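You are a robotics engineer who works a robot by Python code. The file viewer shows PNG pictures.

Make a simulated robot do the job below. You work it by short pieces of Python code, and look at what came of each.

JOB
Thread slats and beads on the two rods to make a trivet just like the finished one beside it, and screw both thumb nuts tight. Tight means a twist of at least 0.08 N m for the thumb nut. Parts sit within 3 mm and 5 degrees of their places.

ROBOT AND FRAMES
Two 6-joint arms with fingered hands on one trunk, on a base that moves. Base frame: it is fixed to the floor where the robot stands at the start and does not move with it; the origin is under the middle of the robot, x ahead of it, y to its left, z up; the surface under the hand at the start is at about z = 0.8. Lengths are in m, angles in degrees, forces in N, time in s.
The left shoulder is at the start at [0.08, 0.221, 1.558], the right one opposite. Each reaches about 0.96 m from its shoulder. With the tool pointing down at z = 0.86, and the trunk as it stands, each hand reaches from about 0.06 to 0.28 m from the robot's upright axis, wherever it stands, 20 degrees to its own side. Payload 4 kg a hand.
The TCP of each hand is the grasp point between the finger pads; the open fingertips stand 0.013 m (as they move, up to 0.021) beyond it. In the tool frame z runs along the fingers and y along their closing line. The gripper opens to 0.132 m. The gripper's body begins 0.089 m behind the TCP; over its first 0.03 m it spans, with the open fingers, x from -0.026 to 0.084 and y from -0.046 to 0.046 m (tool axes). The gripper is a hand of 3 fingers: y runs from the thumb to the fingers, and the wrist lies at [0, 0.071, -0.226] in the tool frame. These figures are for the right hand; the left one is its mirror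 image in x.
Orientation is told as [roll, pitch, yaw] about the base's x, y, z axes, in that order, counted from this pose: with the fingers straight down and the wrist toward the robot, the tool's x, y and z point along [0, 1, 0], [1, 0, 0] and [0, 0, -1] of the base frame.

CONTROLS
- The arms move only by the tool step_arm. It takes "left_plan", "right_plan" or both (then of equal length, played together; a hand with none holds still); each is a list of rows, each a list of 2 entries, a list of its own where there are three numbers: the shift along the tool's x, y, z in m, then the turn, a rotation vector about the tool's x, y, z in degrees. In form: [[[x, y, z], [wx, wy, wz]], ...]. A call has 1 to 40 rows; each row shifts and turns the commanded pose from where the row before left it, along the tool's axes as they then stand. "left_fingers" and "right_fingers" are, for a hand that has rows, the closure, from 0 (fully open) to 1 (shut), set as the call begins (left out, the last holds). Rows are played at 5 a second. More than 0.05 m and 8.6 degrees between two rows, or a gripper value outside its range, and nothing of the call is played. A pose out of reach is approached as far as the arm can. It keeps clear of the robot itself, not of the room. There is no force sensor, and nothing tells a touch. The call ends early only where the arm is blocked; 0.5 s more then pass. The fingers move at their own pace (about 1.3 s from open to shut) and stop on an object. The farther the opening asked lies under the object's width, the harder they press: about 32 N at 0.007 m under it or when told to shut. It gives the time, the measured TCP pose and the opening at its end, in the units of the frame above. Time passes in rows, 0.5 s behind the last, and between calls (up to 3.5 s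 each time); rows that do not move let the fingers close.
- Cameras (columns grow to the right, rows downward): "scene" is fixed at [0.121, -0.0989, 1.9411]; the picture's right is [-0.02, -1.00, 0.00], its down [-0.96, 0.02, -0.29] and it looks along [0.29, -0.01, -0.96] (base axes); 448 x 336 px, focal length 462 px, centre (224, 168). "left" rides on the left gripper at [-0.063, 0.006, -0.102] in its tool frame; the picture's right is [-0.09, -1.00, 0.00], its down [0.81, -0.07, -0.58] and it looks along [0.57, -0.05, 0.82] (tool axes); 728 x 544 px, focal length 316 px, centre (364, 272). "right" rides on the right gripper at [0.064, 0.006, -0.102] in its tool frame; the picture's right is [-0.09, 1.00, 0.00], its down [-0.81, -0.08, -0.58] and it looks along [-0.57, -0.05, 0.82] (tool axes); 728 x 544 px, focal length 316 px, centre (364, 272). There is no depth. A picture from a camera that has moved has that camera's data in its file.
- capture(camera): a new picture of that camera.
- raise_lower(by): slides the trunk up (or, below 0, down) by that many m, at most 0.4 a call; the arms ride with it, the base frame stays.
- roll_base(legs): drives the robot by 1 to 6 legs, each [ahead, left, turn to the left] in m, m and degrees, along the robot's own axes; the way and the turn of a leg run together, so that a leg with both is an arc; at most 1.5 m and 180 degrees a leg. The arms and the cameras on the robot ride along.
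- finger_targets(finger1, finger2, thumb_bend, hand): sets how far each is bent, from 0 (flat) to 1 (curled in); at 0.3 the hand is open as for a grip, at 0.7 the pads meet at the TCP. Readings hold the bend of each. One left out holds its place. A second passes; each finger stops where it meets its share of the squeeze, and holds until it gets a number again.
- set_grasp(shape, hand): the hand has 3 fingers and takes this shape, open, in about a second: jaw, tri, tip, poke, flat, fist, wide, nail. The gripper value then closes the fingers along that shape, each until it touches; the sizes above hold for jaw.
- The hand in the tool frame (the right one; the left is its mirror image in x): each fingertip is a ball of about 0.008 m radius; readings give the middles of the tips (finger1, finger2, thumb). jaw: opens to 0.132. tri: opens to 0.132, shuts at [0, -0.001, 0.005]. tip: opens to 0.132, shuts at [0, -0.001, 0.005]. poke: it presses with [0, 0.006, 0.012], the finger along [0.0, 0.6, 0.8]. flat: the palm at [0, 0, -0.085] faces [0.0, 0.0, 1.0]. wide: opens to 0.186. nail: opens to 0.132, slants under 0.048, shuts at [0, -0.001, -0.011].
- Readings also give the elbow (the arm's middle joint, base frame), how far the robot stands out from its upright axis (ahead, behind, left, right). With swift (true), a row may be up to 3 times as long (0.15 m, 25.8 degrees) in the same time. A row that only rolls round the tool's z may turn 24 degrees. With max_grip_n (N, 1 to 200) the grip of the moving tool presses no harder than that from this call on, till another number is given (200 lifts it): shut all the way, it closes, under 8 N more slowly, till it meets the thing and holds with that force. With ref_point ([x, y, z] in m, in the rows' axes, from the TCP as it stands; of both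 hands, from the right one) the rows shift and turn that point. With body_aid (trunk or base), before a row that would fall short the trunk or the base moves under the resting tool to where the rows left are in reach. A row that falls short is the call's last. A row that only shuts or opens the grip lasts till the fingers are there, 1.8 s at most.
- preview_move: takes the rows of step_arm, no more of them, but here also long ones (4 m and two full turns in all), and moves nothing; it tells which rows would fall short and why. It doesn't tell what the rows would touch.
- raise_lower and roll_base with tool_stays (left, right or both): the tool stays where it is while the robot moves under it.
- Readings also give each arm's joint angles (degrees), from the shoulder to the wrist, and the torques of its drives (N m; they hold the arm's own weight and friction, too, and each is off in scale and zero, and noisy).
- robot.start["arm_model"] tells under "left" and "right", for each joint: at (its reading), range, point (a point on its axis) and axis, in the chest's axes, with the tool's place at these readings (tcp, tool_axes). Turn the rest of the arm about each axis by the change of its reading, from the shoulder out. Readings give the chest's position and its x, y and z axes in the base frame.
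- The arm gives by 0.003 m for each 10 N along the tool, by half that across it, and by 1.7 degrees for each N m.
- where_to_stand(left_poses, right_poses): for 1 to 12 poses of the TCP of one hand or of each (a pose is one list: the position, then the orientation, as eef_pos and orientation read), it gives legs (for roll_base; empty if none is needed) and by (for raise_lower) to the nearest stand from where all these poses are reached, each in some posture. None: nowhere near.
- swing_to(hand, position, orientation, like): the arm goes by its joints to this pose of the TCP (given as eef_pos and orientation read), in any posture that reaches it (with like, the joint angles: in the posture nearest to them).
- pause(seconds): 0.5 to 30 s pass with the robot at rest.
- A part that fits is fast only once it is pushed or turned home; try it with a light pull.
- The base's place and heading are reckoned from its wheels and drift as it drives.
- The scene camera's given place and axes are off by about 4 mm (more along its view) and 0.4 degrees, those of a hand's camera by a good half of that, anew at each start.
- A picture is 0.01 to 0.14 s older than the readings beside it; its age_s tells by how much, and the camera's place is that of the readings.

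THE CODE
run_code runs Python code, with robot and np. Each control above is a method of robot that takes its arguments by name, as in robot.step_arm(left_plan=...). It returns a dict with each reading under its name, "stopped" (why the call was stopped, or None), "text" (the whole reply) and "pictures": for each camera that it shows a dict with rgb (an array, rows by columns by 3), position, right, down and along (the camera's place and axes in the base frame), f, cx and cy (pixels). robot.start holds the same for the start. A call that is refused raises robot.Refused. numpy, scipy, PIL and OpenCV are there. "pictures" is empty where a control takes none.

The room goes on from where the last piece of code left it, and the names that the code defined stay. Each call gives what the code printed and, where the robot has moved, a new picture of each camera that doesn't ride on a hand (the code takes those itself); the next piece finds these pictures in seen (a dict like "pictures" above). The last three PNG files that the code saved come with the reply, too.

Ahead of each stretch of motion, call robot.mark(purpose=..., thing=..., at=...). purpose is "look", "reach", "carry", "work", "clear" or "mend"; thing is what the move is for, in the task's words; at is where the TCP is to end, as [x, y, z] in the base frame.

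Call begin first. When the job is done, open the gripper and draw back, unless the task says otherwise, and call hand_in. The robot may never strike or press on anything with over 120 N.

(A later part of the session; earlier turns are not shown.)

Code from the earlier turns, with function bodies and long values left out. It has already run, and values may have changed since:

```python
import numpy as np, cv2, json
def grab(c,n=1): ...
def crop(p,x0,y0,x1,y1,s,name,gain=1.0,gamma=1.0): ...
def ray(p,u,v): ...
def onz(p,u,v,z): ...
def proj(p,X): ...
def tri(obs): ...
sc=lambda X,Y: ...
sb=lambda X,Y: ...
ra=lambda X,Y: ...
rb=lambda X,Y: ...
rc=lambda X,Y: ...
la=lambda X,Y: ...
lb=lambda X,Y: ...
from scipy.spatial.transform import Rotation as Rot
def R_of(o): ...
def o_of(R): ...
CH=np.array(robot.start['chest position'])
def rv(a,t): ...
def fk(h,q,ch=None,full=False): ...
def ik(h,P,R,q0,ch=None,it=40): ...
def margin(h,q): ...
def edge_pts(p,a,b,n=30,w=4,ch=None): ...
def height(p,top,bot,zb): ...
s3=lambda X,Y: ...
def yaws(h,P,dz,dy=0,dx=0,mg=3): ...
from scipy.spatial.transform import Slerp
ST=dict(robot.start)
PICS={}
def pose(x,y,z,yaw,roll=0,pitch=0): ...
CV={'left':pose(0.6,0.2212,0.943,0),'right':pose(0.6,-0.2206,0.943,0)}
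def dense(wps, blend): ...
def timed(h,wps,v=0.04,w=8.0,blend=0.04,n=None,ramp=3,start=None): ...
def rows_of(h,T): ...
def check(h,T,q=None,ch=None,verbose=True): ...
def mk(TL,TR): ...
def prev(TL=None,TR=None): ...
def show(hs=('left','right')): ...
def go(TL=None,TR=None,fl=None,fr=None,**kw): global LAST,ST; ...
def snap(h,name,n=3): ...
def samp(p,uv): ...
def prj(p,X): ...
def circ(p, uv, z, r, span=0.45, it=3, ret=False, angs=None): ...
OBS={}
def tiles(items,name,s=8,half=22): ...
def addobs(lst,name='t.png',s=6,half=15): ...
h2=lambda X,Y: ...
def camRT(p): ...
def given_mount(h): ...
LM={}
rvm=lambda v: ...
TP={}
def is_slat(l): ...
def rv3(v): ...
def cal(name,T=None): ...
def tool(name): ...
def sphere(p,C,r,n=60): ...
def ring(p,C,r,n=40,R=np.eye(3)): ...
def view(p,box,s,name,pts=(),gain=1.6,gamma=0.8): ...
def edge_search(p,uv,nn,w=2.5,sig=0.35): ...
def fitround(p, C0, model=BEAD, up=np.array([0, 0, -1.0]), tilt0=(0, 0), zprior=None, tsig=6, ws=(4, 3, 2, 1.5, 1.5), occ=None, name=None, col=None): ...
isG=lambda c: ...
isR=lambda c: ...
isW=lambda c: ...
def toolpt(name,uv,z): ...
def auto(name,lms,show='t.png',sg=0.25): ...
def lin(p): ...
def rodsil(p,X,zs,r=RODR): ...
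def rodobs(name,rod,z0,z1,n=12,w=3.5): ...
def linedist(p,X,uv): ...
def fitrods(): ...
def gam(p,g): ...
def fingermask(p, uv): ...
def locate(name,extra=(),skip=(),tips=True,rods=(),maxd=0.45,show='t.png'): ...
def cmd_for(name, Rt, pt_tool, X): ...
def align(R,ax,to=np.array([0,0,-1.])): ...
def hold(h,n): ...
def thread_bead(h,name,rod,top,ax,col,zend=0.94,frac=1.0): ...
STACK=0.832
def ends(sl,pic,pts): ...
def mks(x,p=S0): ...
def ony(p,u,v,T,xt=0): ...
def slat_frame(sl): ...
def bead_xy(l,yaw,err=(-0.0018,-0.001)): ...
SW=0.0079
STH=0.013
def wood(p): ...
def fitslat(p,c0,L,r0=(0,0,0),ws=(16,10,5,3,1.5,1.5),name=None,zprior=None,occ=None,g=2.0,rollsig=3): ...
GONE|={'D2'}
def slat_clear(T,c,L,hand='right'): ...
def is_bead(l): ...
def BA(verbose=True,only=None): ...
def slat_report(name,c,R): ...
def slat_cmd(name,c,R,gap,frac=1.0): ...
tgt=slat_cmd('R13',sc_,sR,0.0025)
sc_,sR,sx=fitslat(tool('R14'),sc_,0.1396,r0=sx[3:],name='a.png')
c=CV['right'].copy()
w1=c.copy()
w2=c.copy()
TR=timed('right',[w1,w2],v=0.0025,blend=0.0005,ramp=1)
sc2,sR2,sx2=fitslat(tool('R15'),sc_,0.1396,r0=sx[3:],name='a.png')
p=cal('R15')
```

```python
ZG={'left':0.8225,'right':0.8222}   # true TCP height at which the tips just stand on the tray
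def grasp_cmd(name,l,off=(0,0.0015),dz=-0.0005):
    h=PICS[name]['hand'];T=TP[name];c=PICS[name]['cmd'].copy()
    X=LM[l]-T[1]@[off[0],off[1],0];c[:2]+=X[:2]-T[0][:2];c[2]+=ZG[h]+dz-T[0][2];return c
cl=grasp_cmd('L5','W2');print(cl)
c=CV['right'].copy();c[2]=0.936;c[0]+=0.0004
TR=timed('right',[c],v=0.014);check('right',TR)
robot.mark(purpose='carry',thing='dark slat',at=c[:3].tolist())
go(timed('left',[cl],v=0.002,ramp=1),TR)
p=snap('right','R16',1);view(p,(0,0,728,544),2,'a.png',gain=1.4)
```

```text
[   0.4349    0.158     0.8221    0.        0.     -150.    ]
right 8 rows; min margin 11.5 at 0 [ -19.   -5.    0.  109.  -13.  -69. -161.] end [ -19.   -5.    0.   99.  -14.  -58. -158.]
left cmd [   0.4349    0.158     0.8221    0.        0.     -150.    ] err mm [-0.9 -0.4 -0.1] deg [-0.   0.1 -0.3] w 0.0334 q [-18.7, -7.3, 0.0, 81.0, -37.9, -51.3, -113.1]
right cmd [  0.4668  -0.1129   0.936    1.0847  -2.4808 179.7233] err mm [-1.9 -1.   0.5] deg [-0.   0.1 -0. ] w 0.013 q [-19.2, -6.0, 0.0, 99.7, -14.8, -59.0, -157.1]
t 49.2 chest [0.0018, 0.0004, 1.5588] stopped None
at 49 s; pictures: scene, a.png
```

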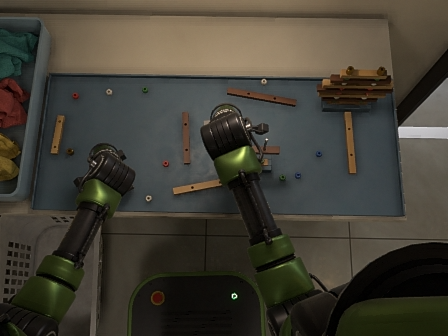

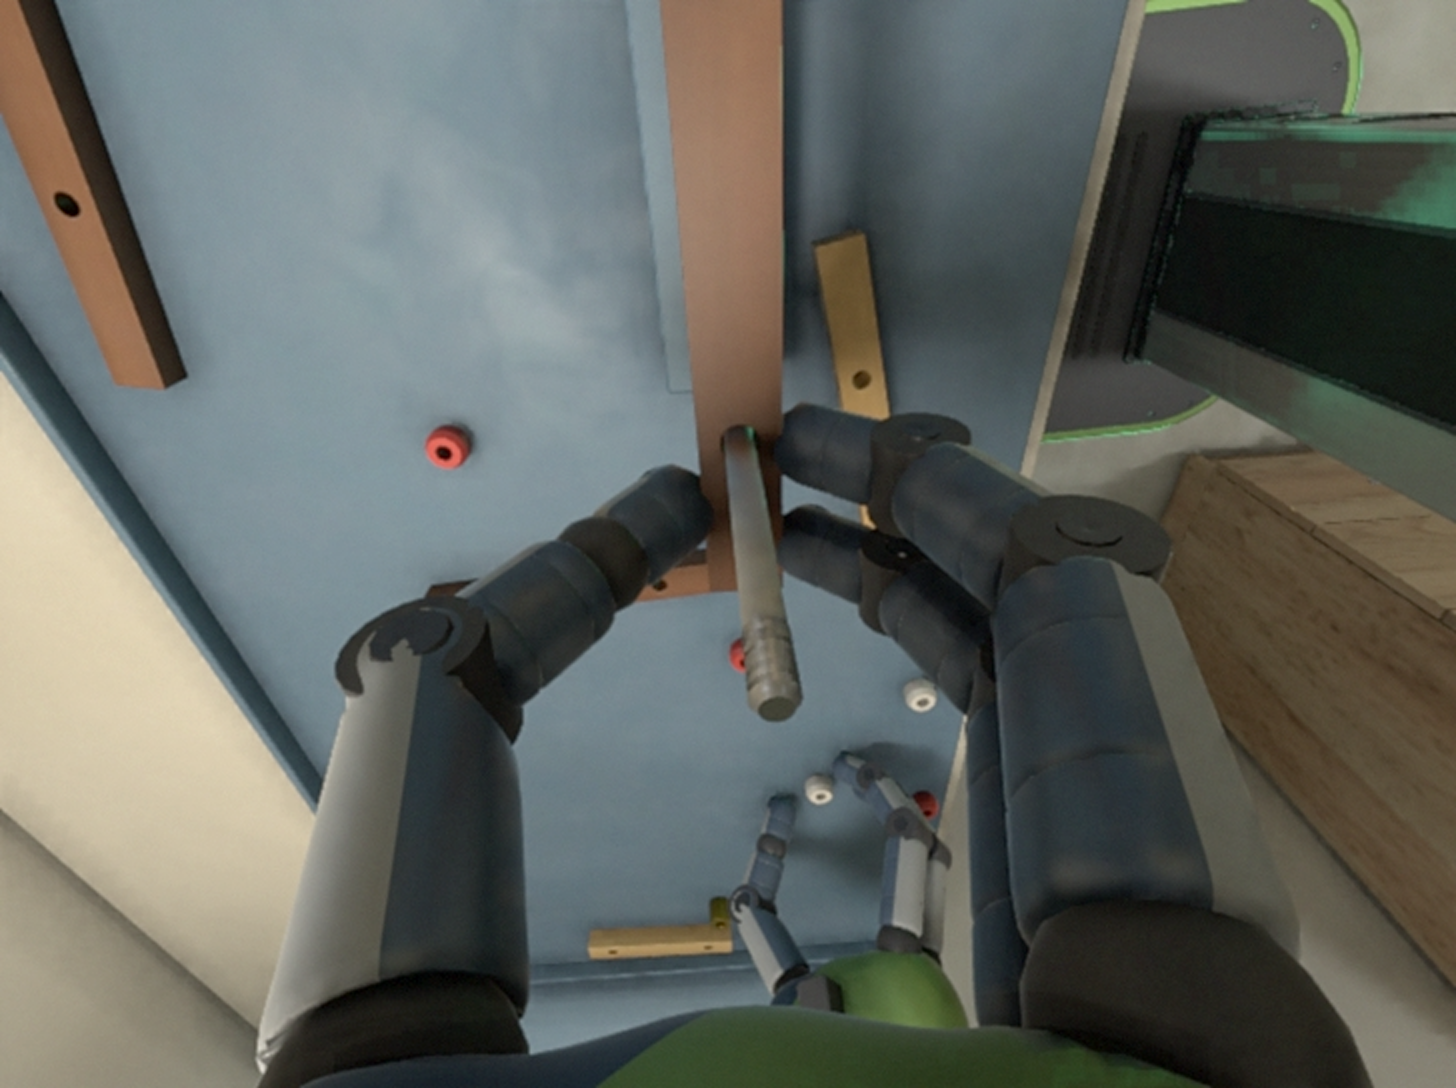

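```python
p=PICS['R16'];view(p,(360,290,415,370),14,'c.png',gain=1.8)
GONE|={'W2'}
c,u=slat_frame('LB');yw=np.degrees(np.arctan2(u[0],-u[1]));print(c,yw)
gx,gy=c[0]+0.0015,c[1]+0.0005
cr=CV['right']
TR=np.r_[hold('right',2),timed('right',[pose(cr[0],cr[1],1.045,178),pose(0.49,-0.28,1.04,140),pose(gx,gy,0.93,yw+5),pose(gx,gy,0.828,yw)],v=0.04,blend=[0.022,0.08,0.05])]
cl=CV['left']
TL=np.r_[hold('left',7),timed('left',[pose(cl[0],cl[1],0.92,-152),pose(0.46,-0.02,1.06,-168),pose(0.464,-0.196,1.045,-172),pose(0.464,-0.196,1.022,-172)],v=0.035,blend=[0.06,0.06,0.015])]
prev(TL,TR)
robot.mark(purpose='carry',thing='white bead',at=[0.464,-0.196,1.022])
go(TL,TR,fl=1.0,fr=0.74,max_grip_n=5)
print(ST['left_bend'],ST['left_fingertips'])
p=snap('left','L6');view(p,(0,0,728,544),2,'a.png',gain=1.4)
T=locate('L6',rods=[('tipR',0.88,0.98)],show=None)
top,ax,tl=fitround(gam(tool('L6'),2.1),[-.0008,.0022,.0066],col=isW,name='b.png')
bb=top+ax*0.012;print('bottom - tip',(T[0]+T[1]@bb-LM['tipR'])*1e3,'axis',T[1]@ax)
```

```text
[ 0.5133 -0.4303  0.8176] 88.68049733838558
left 25 rows; min margin 29.5 at 18 [ -43.    9.    0.  102.  -32.  -85. -130.] end [ -53.   24.    0.   75.  -35.  -79. -118.]
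right 20 rows; min margin 13.1 at 4 [ -19.   -6.    0.  110.  -14.  -68. -159.] end [ 17.  19.   0.  49. -44. -63. -87.]
every row is in reach
left fingertips at the last pose, as now bent (base frame): [[0.436, -0.188, 1.017], [0.44, -0.212, 1.017], [0.488, -0.193, 1.018]]
right fingertips at the last pose, as now bent (base frame): [[0.502, -0.415, 0.824], [0.526, -0.416, 0.824], [0.513, -0.443, 0.826]]
left cmd [   0.464   -0.196    1.022    0.       0.    -172.   ] err mm [-1.3 -1.7 -1.2] deg [-0.2 -0.3 -0.1] w 0.004 q [-54.0, 23.3, 0.0, 76.4, -35.3, -79.9, -117.9]
right cmd [ 0.5148 -0.4298  0.828   0.      0.     88.6805] err mm [-1.2 -0.4  1.4] deg [0.3 0.3 0.1] w 0.0345 q [17.7, 17.3, 0.0, 52.3, -43.1, -64.0, -88.8]
t 56.3 chest [0.0034, -0.0024, 1.5584] stopped None
[0.69, 0.69, 0.69] [[-0.0121, 0.0104, 0.0049], [0.0119, 0.0105, 0.0056], [0.0004, -0.011, 0.0041]]
L6 tipR width 4.64 off [0.7 0.5 0.6 0.4 0.4]
L6 ['W4', 'G4', 'D3a', 'D3b', 'tipL'] max res 3.0 d [-0.1 -0.6  0.6  1.6  0.7 -0.4] sd [0.14 0.1  0.32] true-cmd [-1.51 -2.54 -0.14] [-0.08 -0.24 -0.13]
top [-0.74  2.94  6.36] tilt [ 2.1 -0.7] bottom [-0.89  2.5  18.35] med 0.78 n 183
bottom - tip [-0.1741 -0.6998  7.4011] axis [ 0.039   0.0165 -0.9991]
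at 56 s; pictures: scene, c.png, a.png, b.png
```

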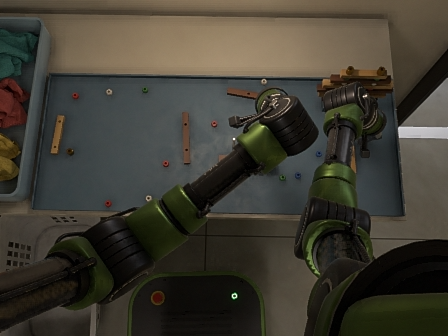

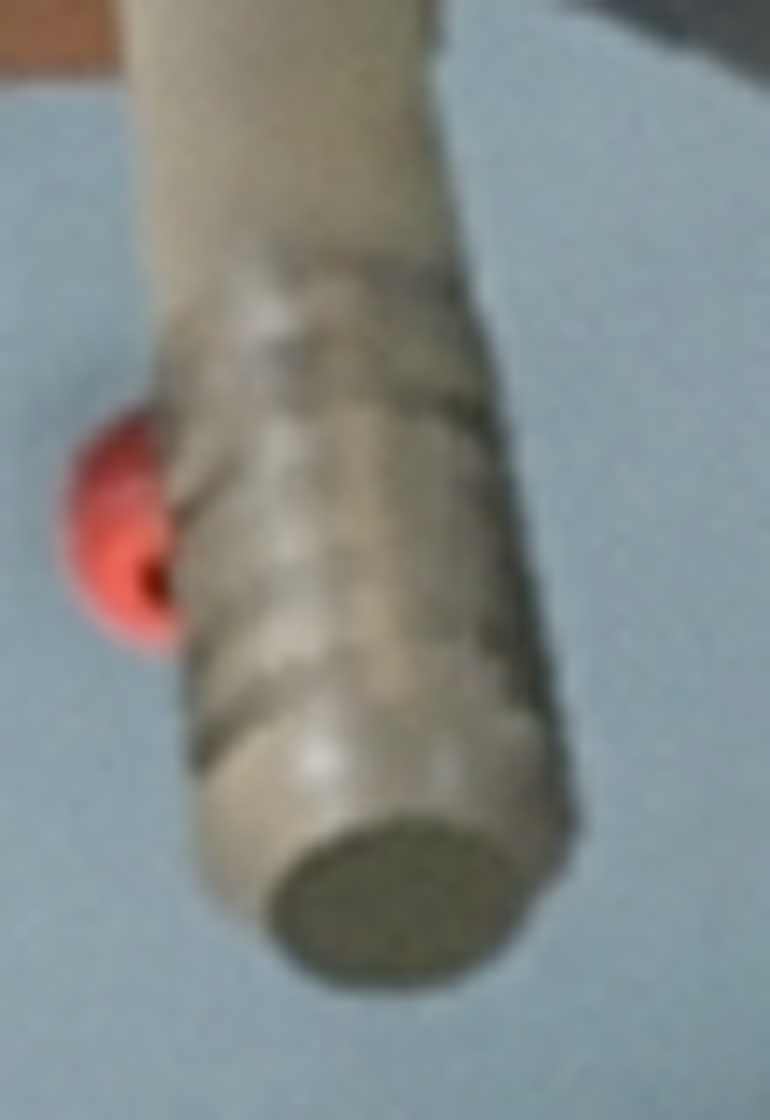

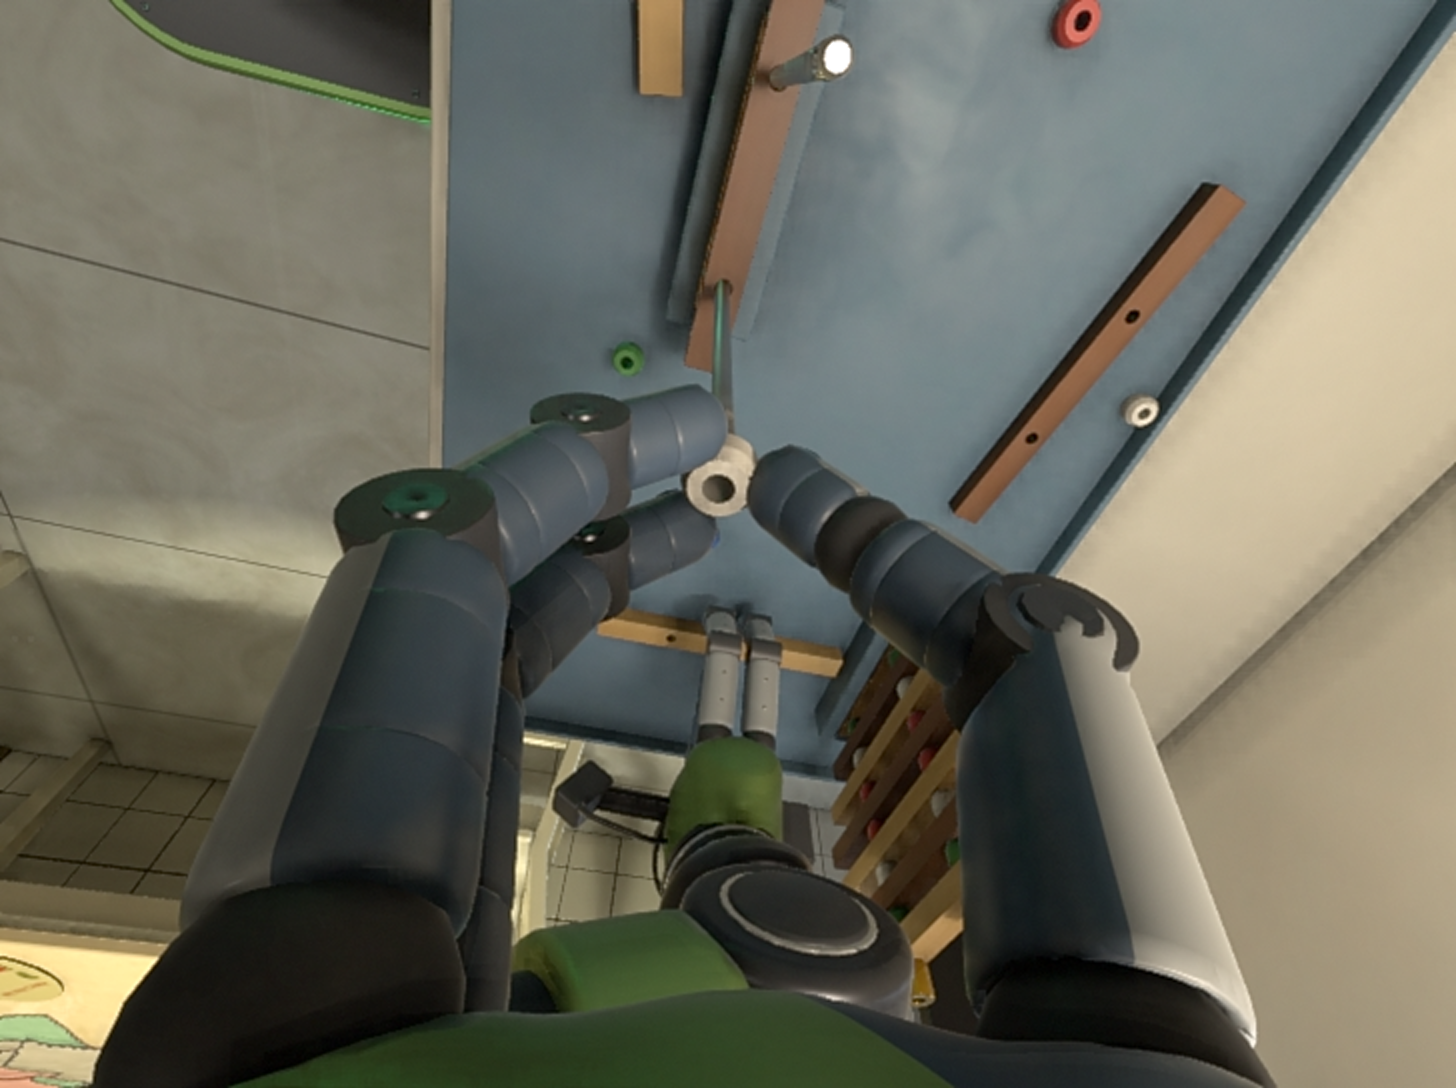

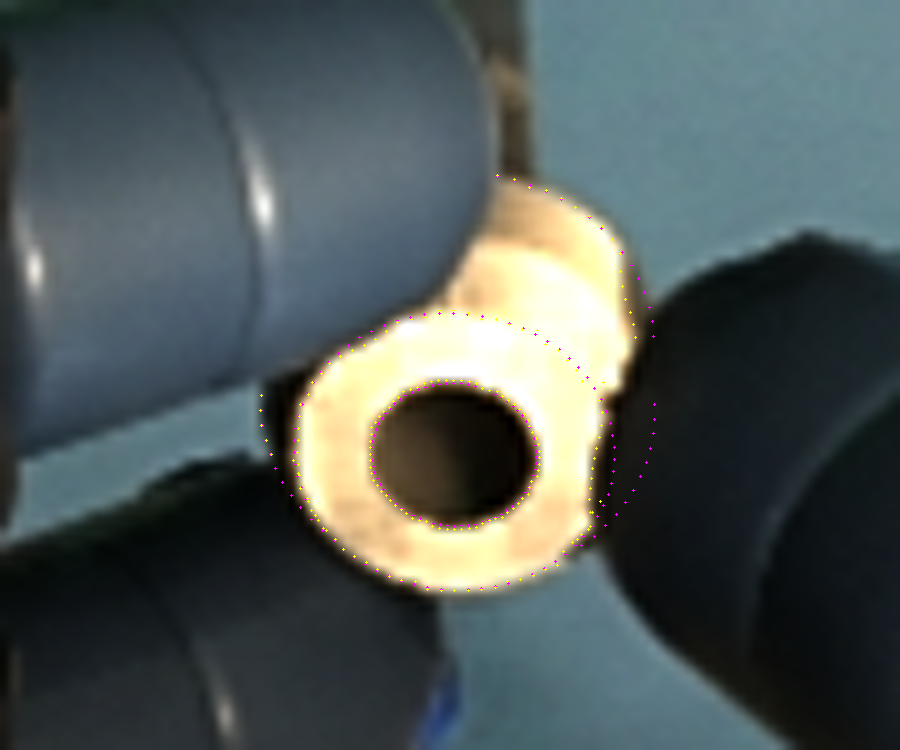

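```python
locate('R16',skip=('tipL','tipR'),extra=('LAb',),show=None)
p=cal('R16');c_,r_,e_=circ(p,(360+400/14,290+905/14),0.996,0.00175,span=0.3);print(c_,r_,e_,prj(p,LM['tipL']));OBS['R16','tipL']=(c_[0],c_[1],0.25)
BA(False)
p=cal('L6')
def slat_outline(p,L,z):
    u=LM['tipL']-LM['tipR'];u[2]=0;u/=np.linalg.norm(u);n=np.array([-u[1],u[0],0]);c=(LM['tipL']+LM['tipR'])/2;c[2]=z
    K=[c+a*u*L/2+b*n*SW for a,b in((1,1),(1,-1),(-1,-1),(-1,1),(1,1))]
    return np.concatenate([prj(p,np.linspace(K[i],K[i+1],40 if i%2 else 8)) for i in range(4)])
view(p,(320,0,440,200),7,'a.png',[slat_outline(p,0.1396,0.861),rodsil(p,LM['tipR'],np.linspace(0.861,0.99,20))[:2]],1.6)
T=TP['L6'];top,ax,tl=fitround(gam(tool('L6'),2.1),top,tilt0=tl,col=isW);bb=top+ax*0.012;print('bottom - tip',(T[0]+T[1]@bb-LM['tipR'])*1e3,'axis',T[1]@ax)
```

```text
R16 ['D3a', 'LAb', 'R4'] max res 0.6 d [-0.6  0.3  0.6  0.3  0.2 -0.7] sd [0.21 0.2  0.21] true-cmd [-1.74 -0.4   0.51] [ 0.03  0.12 -0.13]
[388.4991 354.8953] 0.0018987672284588853 0.027703808489346234 [389.234  357.4087]
GL {'zb': 0.8168, 'zs': 0.8176, 'sp': 0.07} rms 0.1013215862991142 big {('L6', 'tipL'): [0.6, 0.2]}
mount [-0.0632  0.0073 -0.1016] [ 1.   1.6  0.6  2.9 -0.1  0.9] [ 0.0668  0.0038 -0.1019] [ 3.1 -1.7 -0.4 -1.   0.1 -4.9] [0.3 0.3 0.3 0.8 0.9 1.  0.2 0.2 0.3 0.6 0.8 1. ]
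tips [ 0.4633 -0.1274  0.9958] [ 0.4603 -0.1973  0.9958]
top [-0.6   2.93  6.3 ] tilt [ 2.2 -0.7] bottom [-0.76  2.47 18.29] med 0.8 n 183
bottom - tip [-0.2071 -0.7009  7.556 ] axis [ 0.0404  0.0162 -0.9991]
at 56 s; pictures: a.png
```

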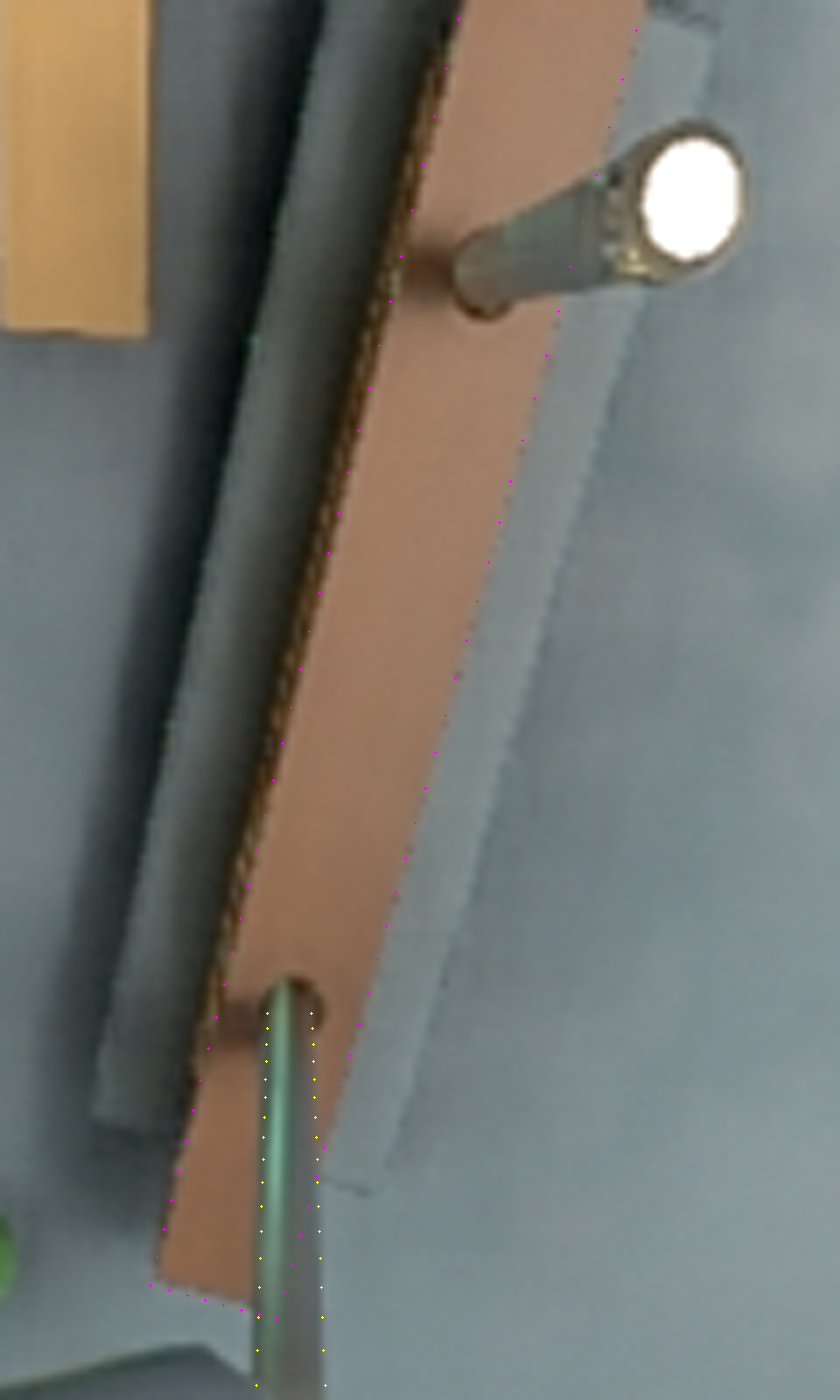

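```python
def G1(h,T,**k):
    f=k.pop('f',None)
    return go(T,None,fl=f,**k) if h=='left' else go(None,T,fr=f,**k)
def thread_bead(h,name,rod,top,ax,col,zend=0.94,frac=1.0,slide=True):
    T=TP[name];bb=top+ax*0.012
    Rt=align(T[1],ax);Rt=Slerp([0,1],Rot.from_matrix([T[1],Rt]))(frac).as_matrix()
    gap=(T[0]+T[1]@bb-LM[rod])[2]
    w1=cmd_for(name,Rt,bb,LM[rod]+[0,0,min(0.003,gap-0.001)]);w2=cmd_for(name,Rt,bb,LM[rod]+[0,0,-0.0065])
    Tj=np.r_[timed(h,[w1],v=0.004,w=2,ramp=1),timed(h,[w2],v=0.0025,ramp=0.6,start=w1)]
    G1(h,Tj)
    n2=name+'i';p=snap(h,n2)
    T2=locate(n2,rods=[(rod,STACK+0.02,0.975)] if STACK<0.94 else [],skip=(rod,),show=None)
    x=np.degrees([-ax[1],ax[0]])
    t2,a2,_=fitround(gam(tool(n2),2.1),top,tilt0=x,col=col)
    u0=prj(tool(n2),top);u1=prj(tool(n2),t2);d=(T2[0]+T2[1]@(t2+a2*0.012)-LM[rod])*1e3
    print('bottom-tip',d,'shift px',u1-u0,'turn',np.degrees(np.linalg.norm(a2-ax)))
    view(p,(310,180,430,290),6,'b.png',gain=1.6)
    if d[2]>-3.3 or np.linalg.norm(u1-u0)>1.6 or np.degrees(np.linalg.norm(a2-ax))>4: print('CHECK');return False
    if not slide: return True
    c=CV[h].copy();c[2]=zend;G1(h,timed(h,[c],v=0.014))
    p=snap(h,name+'d',1);view(p,(290,150,460,330),4,'c.png',gain=1.6);return True
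STACK=0.860
robot.mark(purpose='carry',thing='white bead',at=[0.463,-0.196,0.94])
thread_bead('left','L6','tipR',top,ax,isW)
```

```text
left cmd [   0.4649   -0.195     1.0078    0.6051   -2.4219 -172.0043] err mm [-2.4 -1.2 -0.3] deg [ 0.1 -0.  -0.1] w 0.004 q [-52.8, 23.7, 0.0, 73.9, -32.6, -78.6, -118.0]
t 58.0 chest [0.0034, -0.0024, 1.5584] stopped None
L6i tipR width 4.66 off [ 0.1 -0.   0.1  0.1]
L6i ['W4', 'G4', 'D3a', 'D3b', 'tipL'] max res 1.9 d [ 0.5 -0.5  0.7  1.7  0.4 -0.2] sd [0.1  0.08 0.3 ] true-cmd [-1.57 -1.87  0.19] [ 0.22  0.06 -0.13]
top [-0.5   2.93  6.42] tilt [ 1.7 -0.6] bottom [-0.63  2.56 18.41] med 0.84 n 185
bottom-tip [-0.3439  0.434  -6.0747] shift px [-0.024   0.0799] turn 0.46607373661701496
left cmd [   0.4649   -0.195     0.94      0.6051   -2.4219 -172.0043] err mm [-1.1 -2.1  0.4] deg [ 0.2  0.  -0.1] w 0.004 q [-52.7, 24.9, 0.0, 60.8, -34.6, -68.6, -111.1]
t 60.1 chest [0.0034, -0.0025, 1.5584] stopped None
at 60 s; pictures: scene, b.png, c.png
```

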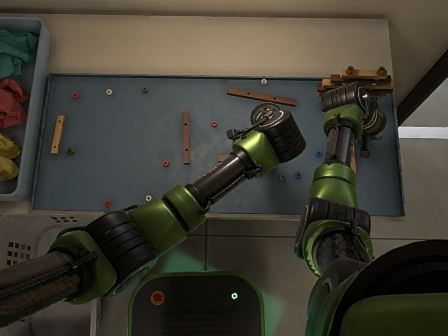

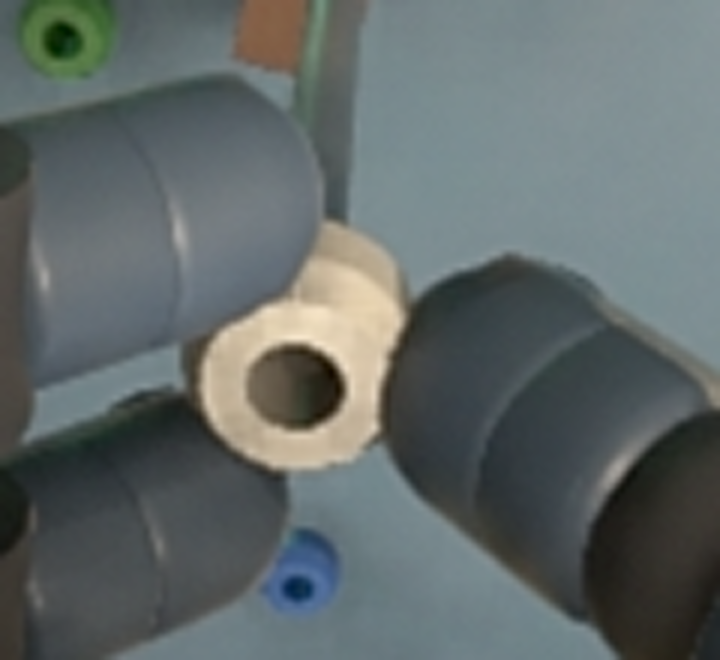

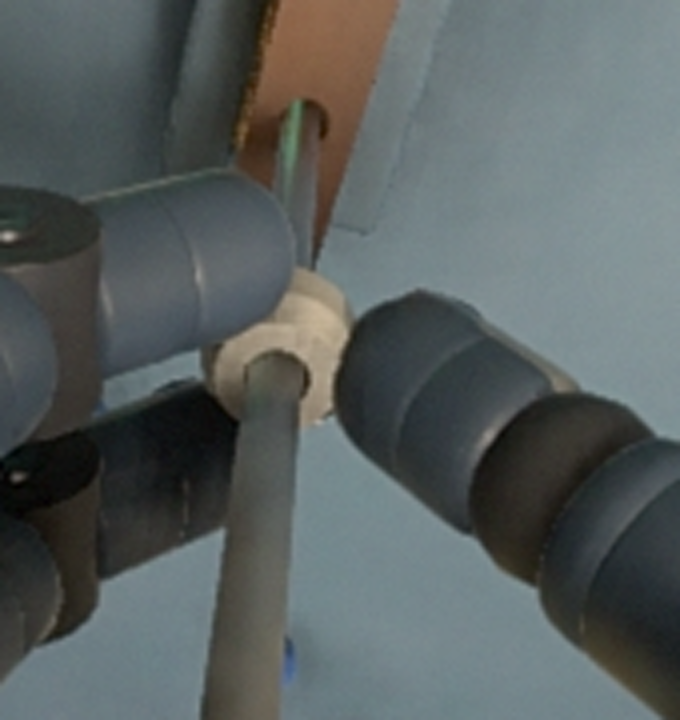

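```python
p=cal('L5');print([onz(p,u/2,v/2,0.8048) for u,v in ((420,0),(250,430),(150,690),(40,1040))])
p=cal('L6');print([onz(p,u/2,v/2,0.8048) for u,v in ((452,10),(443,440))])
def reach_bead(h,l,yaw,via,err,z=0.8275,v=0.04,pre=2,off=(0,0.0015)):
    X=LM[l]-R_of([0,0,yaw])@[off[0],off[1],0];x,y=X[:2]-err
    wp=via+[pose(x,y,0.88,yaw),pose(x,y,z,yaw)]
    return np.r_[hold(h,pre),timed(h,wp,v=v,blend=[0.022]+[0.06]*(len(via)-1)+[0.03])]
cl=CV['left']
TL=reach_bead('left','W3',-140,[pose(cl[0],cl[1],1.045,-172),pose(0.44,-0.04,1.04,-160)],(-0.0015,-0.001))
prev(TL,None);print(TL[:,[0,1,2,5]].round(3))
```

```text
[array([0.3525, 0.191 , 0.8048]), array([0.3469, 0.1017, 0.8048]), array([ 0.341 , -0.0011,  0.8048]), array([ 0.3321, -0.34  ,  0.8048])]
[array([ 0.3389, -0.1338,  0.8048]), array([ 0.331 , -0.322 ,  0.8048])]
left 18 rows; min margin 26.8 at 8 [ -47.    9.    0.   99.  -35.  -88. -121.] end [-36.  -8.   0.  82. -42. -69. -91.]
every row is in reach
left fingertips at the last pose, as now bent (base frame): [[0.365, 0.087, 0.822], [0.38, 0.068, 0.822], [0.389, 0.091, 0.823]]
[[   0.465   -0.195    0.94  -172.004]
 [   0.465   -0.195    0.94  -172.004]
 [   0.465   -0.195    0.951 -172.004]
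 [   0.465   -0.195    0.972 -172.003]
 [   0.465   -0.195    1.005 -172.002]
 [   0.464   -0.188    1.041 -171.467]
 [   0.458   -0.152    1.044 -168.635]
 [   0.452   -0.114    1.042 -165.746]
 [   0.446   -0.077    1.04  -162.762]
 [   0.437   -0.042    1.027 -159.348]
 [   0.427   -0.014    1.005 -155.714]
 [   0.417    0.009    0.977 -152.128]
 [   0.406    0.032    0.948 -148.552]
 [   0.396    0.054    0.92  -144.977]
 [   0.386    0.075    0.89  -141.554]
 [   0.381    0.085    0.86  -140.08 ]
 [   0.381    0.085    0.838 -140.   ]
 [   0.381    0.085    0.828 -140.   ]]
at 60 s; pictures: scene
```

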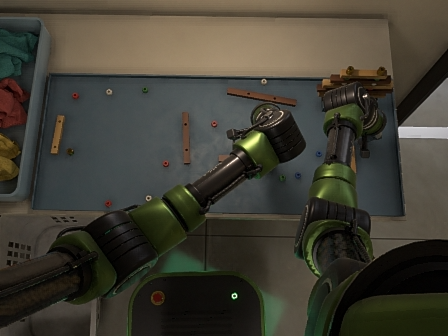

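```python
def reach_bead(h,l,yaw,via,err,z=0.822,v=0.04,pre=2,off=(0,0.0015)):
    X=LM[l]-R_of([0,0,yaw])@[off[0],off[1],0];x,y=X[:2]-err
    wp=via+[pose(x,y,0.88,yaw),pose(x,y,z+0.004,yaw)]
    return np.r_[hold(h,pre),timed(h,wp,v=v,blend=[0.022]+[0.06]*(len(via)-1)+[0.03]),[pose(x,y,z,yaw)]]
def at_bead(h,name,l):
    p=snap(h,name);T=locate(name,extra=(l,),show=None)
    uv=prj(cal(name),LM[l]);c,r,e=circ(cal(name),uv,LM[l][2],0.0032)
    X=onz(cal(name),*c,LM[l][2]);d=T[1].T@(X-T[0]);print('bead in tool',(d*1e3).round(2),'TCP z',T[0][2].round(4),'hole',round(2000*r,2));return d
def look_bead(h,name,rod,col,c0=None):
    p=snap(h,name);view(p,(0,0,728,544),1,'a.png',gain=1.4)
    T=locate(name,rods=[(rod,STACK+0.02,0.98)] if STACK<0.94 else [],skip=(rod,),show=None)
    top,ax,tl=fitround(gam(tool(name),2.1),c0 if c0 is not None else [-.0008 if h=='left' else .0005,.0027,.0064],col=col,name='d.png',tilt0=(2,0))
    bb=top+ax*0.012;print('bottom - tip',(T[0]+T[1]@bb-LM[rod])*1e3,'axis',T[1]@ax);return top,ax
TL=reach_bead('left','W3',-140,[pose(cl[0],cl[1],1.045,-172),pose(0.44,-0.04,1.04,-160)],(-0.0015,-0.001))
robot.mark(purpose='reach',thing='white bead',at=TL[-1,:3].tolist())
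go(TL,None,fl=0.74)
d=at_bead('left','L7','W3');view(PICS['L7'],(0,0,728,544),1,'b.png')
GONE|={'W3'}
if abs(d[0])<0.0013 and abs(d[1]-0.0015)<0.002 and d[2]<0.0068:
    cl=CV['left'];robot.mark(purpose='carry',thing='white bead',at=[0.467,-0.126,1.022])
    TL=np.r_[hold('left',6),timed('left',[pose(cl[0],cl[1],0.92,-142),pose(0.44,-0.02,1.055,-165),pose(0.467,-0.1257,1.045,-172,0.6,-2),pose(0.467,-0.1257,1.021,-172,0.6,-2)],v=0.04,blend=[0.06,0.06,0.015])]
    check('left',TL);go(TL,None,fl=1.0,max_grip_n=5);print(ST['left_bend'])
    top,ax=look_bead('left','L8','tipL',isW)
```

```text
left cmd [   0.3811    0.0852    0.822     0.        0.     -140.    ] err mm [-1.4 -0.6  0.8] deg [ 0.1 -0.1  0.1] w 0.0322 q [-36.7, -7.9, 0.0, 81.5, -42.2, -69.0, -89.1]
t 65.5 chest [0.0024, -0.0017, 1.5583] stopped None
L7 ['D1b', 'R3', 'W3'] max res 0.3 d [-0.4 -0.6  0.1 -0.  -0.   0.1] sd [0.14 0.13 0.25] true-cmd [-1.62 -1.28  0.82] [ 0.02 -0.16  0.08]
bead in tool [-0.15  1.22  6.02] TCP z 0.8228 hole 6.44
left 19 rows; min margin 28.2 at 14 [ -43.    6.    0.  104.  -32.  -87. -128.] end [ -47.   16.    0.   87.  -30.  -80. -126.]
left cmd [   0.467    -0.1257    1.021     0.6      -2.     -172.    ] err mm [-0.6 -1.   1.4] deg [-0.3 -0.   0.1] w 0.0067 q [-47.6, 15.1, 0.0, 88.6, -30.7, -80.8, -125.2]
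t 70.8 chest [0.0031, -0.003, 1.5577] stopped None
[0.68, 0.7, 0.67]
L8 tipL width 5.3 off [-0.1 -0.1  0.1  0.1  0.1  0.3  0.4]
L8 ['LAb', 'R4'] max res 0.4 d [-0.1 -0.1 -0.2 -0.1 -0.3 -0.2] sd [0.15 0.26 0.36] true-cmd [-1.09 -0.97  0.87] [-0.26 -0.05  0.09]
top [-1.51  2.17  6.09] tilt [ 1.  -1.4] bottom [-1.8   1.95 18.08] med 0.66 n 187
bottom - tip [-0.1432  1.8482  8.0838] axis [-0.0177  0.0067 -0.9998]
at 71 s; pictures: scene, b.png, a.png, d.png
```

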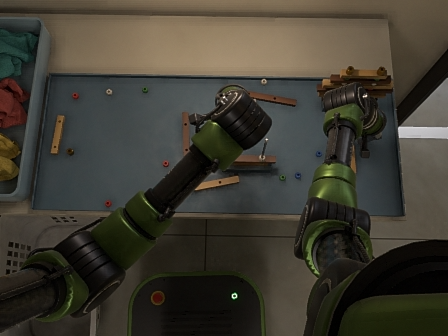

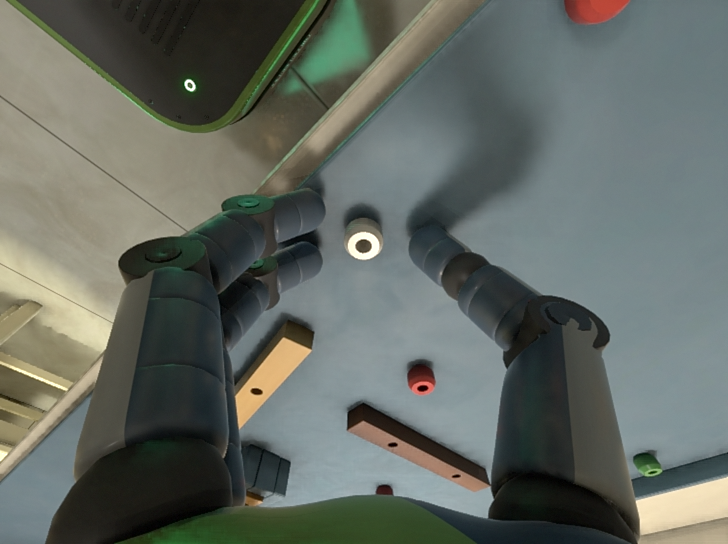

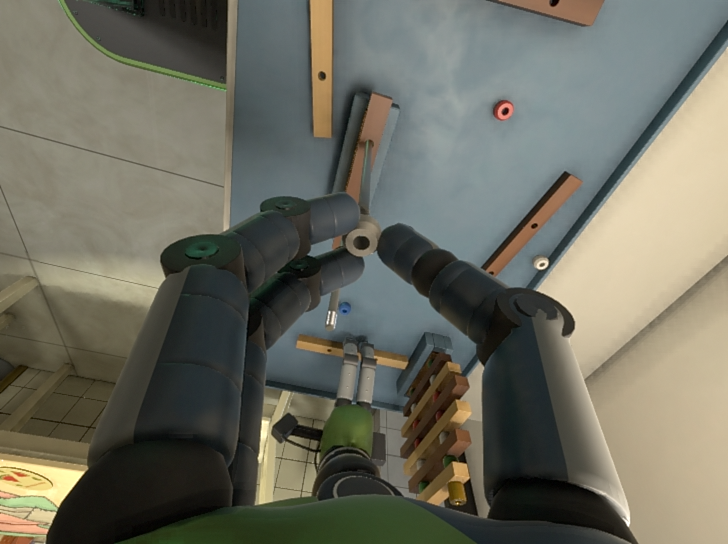

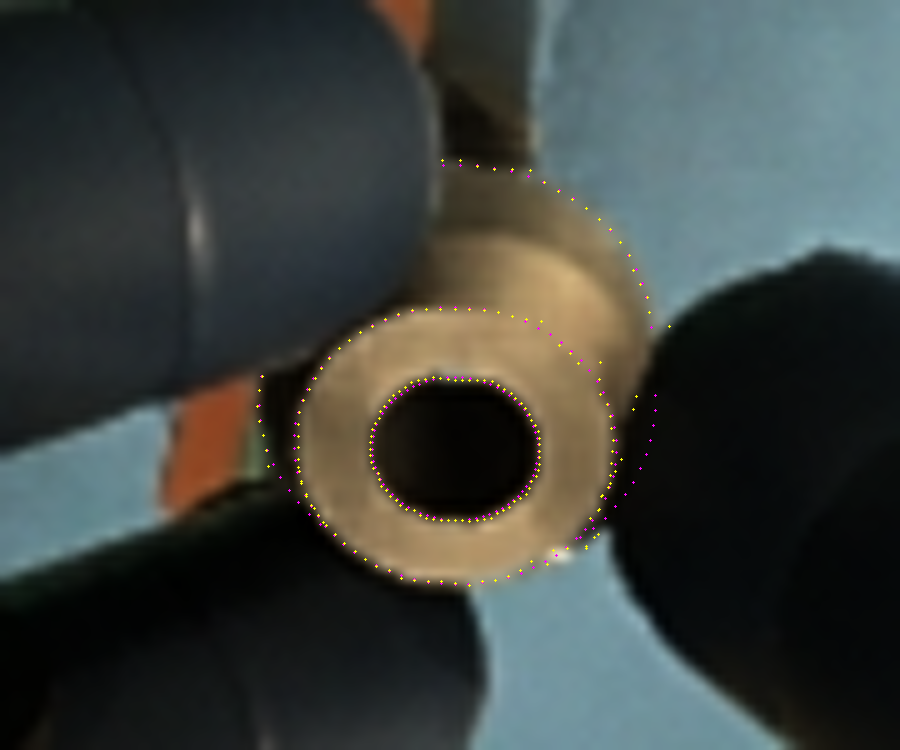

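```python
def fingermask(p,uv):
    u,v=uv
    if p['hand']=='left': u=728-u+8
    poly=[np.array([(372,192),(490,200),(585,245),(665,470),(700,544),(490,544),(490,350),(440,320),(365,290)],np.float32),
          np.array([(362,225),(330,222),(235,292),(165,315),(120,544),(270,544),(272,360),(365,265)],np.float32)]
    return v>490 or any(cv2.pointPolygonTest(q,(float(u),float(v)),True)>-5 for q in poly)
T=locate('L8',rods=[('tipL',0.88,0.98)],skip=('tipL',),show='t.png')
bb=top+ax*0.012;print('bottom - tip',(T[0]+T[1]@bb-LM['tipL'])*1e3)
if np.linalg.norm((T[0]+T[1]@bb-LM['tipL'])[:2]-[-0.00014,0.00185])<0.0008:
    robot.mark(purpose='carry',thing='white bead',at=[0.466,-0.127,0.94])
    thread_bead('left','L8','tipL',top,ax,isW)
```

```text
L8 tipL width 5.3 off [-0.1 -0.1  0.1  0.1  0.1  0.3  0.3]
L8 ['D3a', 'D3b', 'LAb', 'R4', 'B2', 'tipR'] max res 0.9 d [-0.1 -0.1 -0.2  0.4 -0.3 -0.4] sd [0.12 0.23 0.21] true-cmd [-1.12 -1.06  0.94] [-0.24 -0.05  0.08]
bottom - tip [-0.1765  1.7689  8.1573]
left cmd [   0.4669   -0.1273    1.0064    1.1499   -1.0506 -172.0185] err mm [-1.5 -0.6  0.6] deg [ 0.3 -0.1  0.2] w 0.0071 q [-48.2, 14.6, 0.0, 86.7, -32.0, -78.2, -123.2]
t 72.6 chest [0.0031, -0.0031, 1.5576] stopped None
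L8i tipL width 5.26 off [ 0.   0.1 -0.1  0.1 -0.2  0.1]
L8i ['W4', 'D3a', 'LAb', 'R4', 'B2', 'tipR'] max res 2.3 d [ 0.3 -0.4 -0.   0.7  0.2 -1.1] sd [0.11 0.23 0.22] true-cmd [-1.33 -1.53  0.66] [ 0.3  -0.1   0.11]
top [-1.8   2.28  5.56] tilt [ 0.4 -2.5] bottom [-2.32  2.19 17.55] med 0.6 n 189
bottom-tip [-0.4944  0.1916 -6.2522] shift px [-0.2101 -0.0059] turn 1.2398088450992313
left cmd [   0.4669   -0.1273    0.94      1.1499   -1.0506 -172.0185] err mm [-1.4 -0.9 -0.6] deg [ 0.3 -0.1  0.2] w 0.0071 q [-48.2, 14.7, 0.0, 75.4, -33.8, -68.8, -116.8]
t 74.6 chest [0.0032, -0.0031, 1.5576] stopped None
at 75 s; pictures: scene, t.png, b.png, c.png
```

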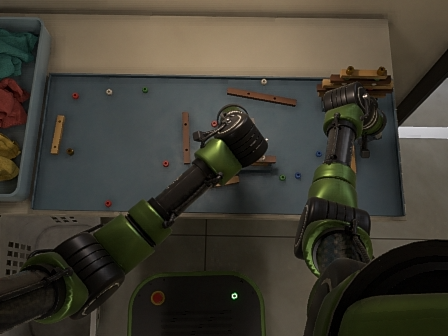

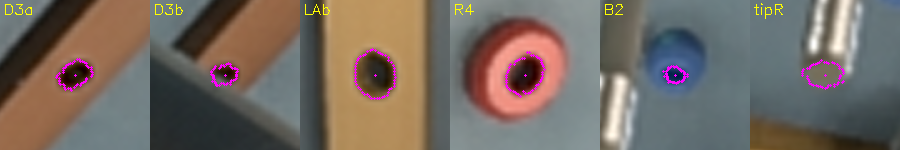

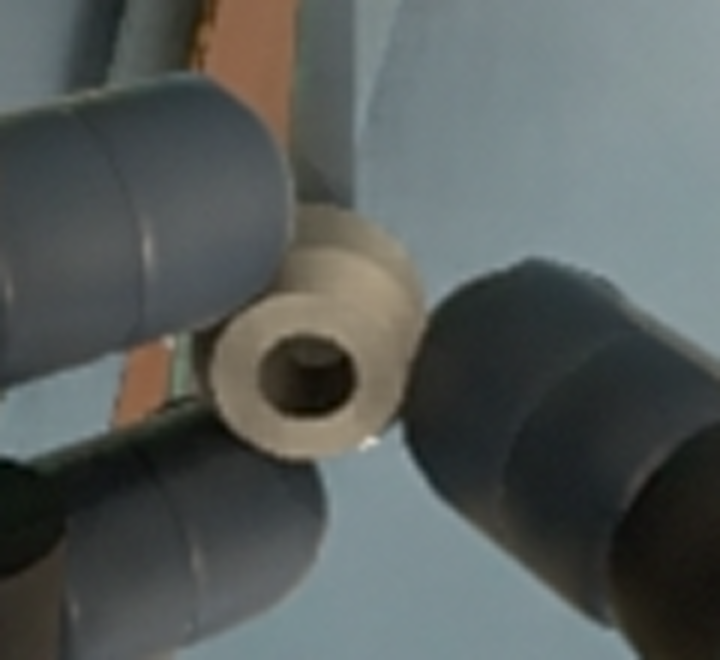

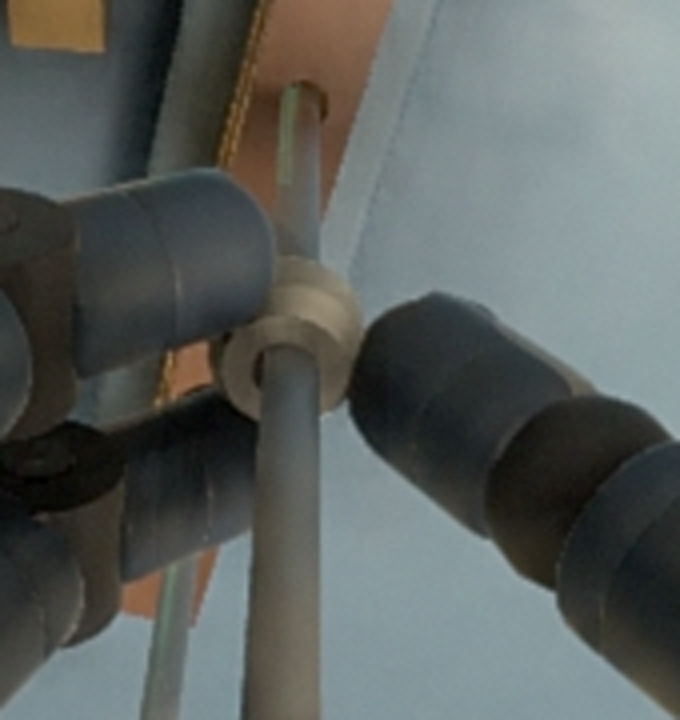

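```python
p=snap('right','R17');view(p,(0,0,728,544),2,'a.png');T=locate('R17',extra=('LBa','LBb'),show=None);print([T[1].T@(LM[l]-T[0]) for l in ('LBa','LBb')])
qr=np.array([-19.2,-6.0,0,110,-14,-70,-160.])
for dz in (0,-0.11):
  for y in (-0.1624,-0.15,-0.14,-0.127):
    print(dz,y,[ik('right',np.array([0.465,y,1.045]),R_of(o),qr,CH+[0,0,dz])[5:].round(0) for o in ([0,0,177.3],[1,-2.5,179.7],[-1,-4,181])])
```

```text
R17 ['LBa', 'LBb', 'B2'] max res 0.4 d [-0.5  0.2 -0.1 -0.1 -0.2 -0.1] sd [0.07 0.06 0.12] true-cmd [-1.71 -0.22  0.65] [0.29 0.21 0.15]
[array([-0.0353, -0.0003,  0.0109]), array([ 0.0346, -0.0001,  0.0112])]
0 -0.1624 [array([ -72., -167.]), array([ -75., -170.]), array([ -76., -172.])]
0 -0.15 [array([ -73., -164.]), array([ -76., -168.]), array([ -77., -170.])]
0 -0.14 [array([ -73., -163.]), array([ -76., -166.]), array([ -77., -168.])]
0 -0.127 [array([ -74., -161.]), array([ -76., -164.]), array([ -77., -166.])]
-0.11 -0.1624 [array([ -92., -170.]), array([ -95., -172.]), array([ -96., -173.])]
-0.11 -0.15 [array([ -92., -168.]), array([ -95., -171.]), array([ -96., -172.])]
-0.11 -0.14 [array([ -93., -167.]), array([ -95., -170.]), array([ -96., -170.])]
-0.11 -0.127 [array([ -93., -165.]), array([ -95., -168.]), array([ -96., -169.])]
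at 75 s; pictures: a.png
```

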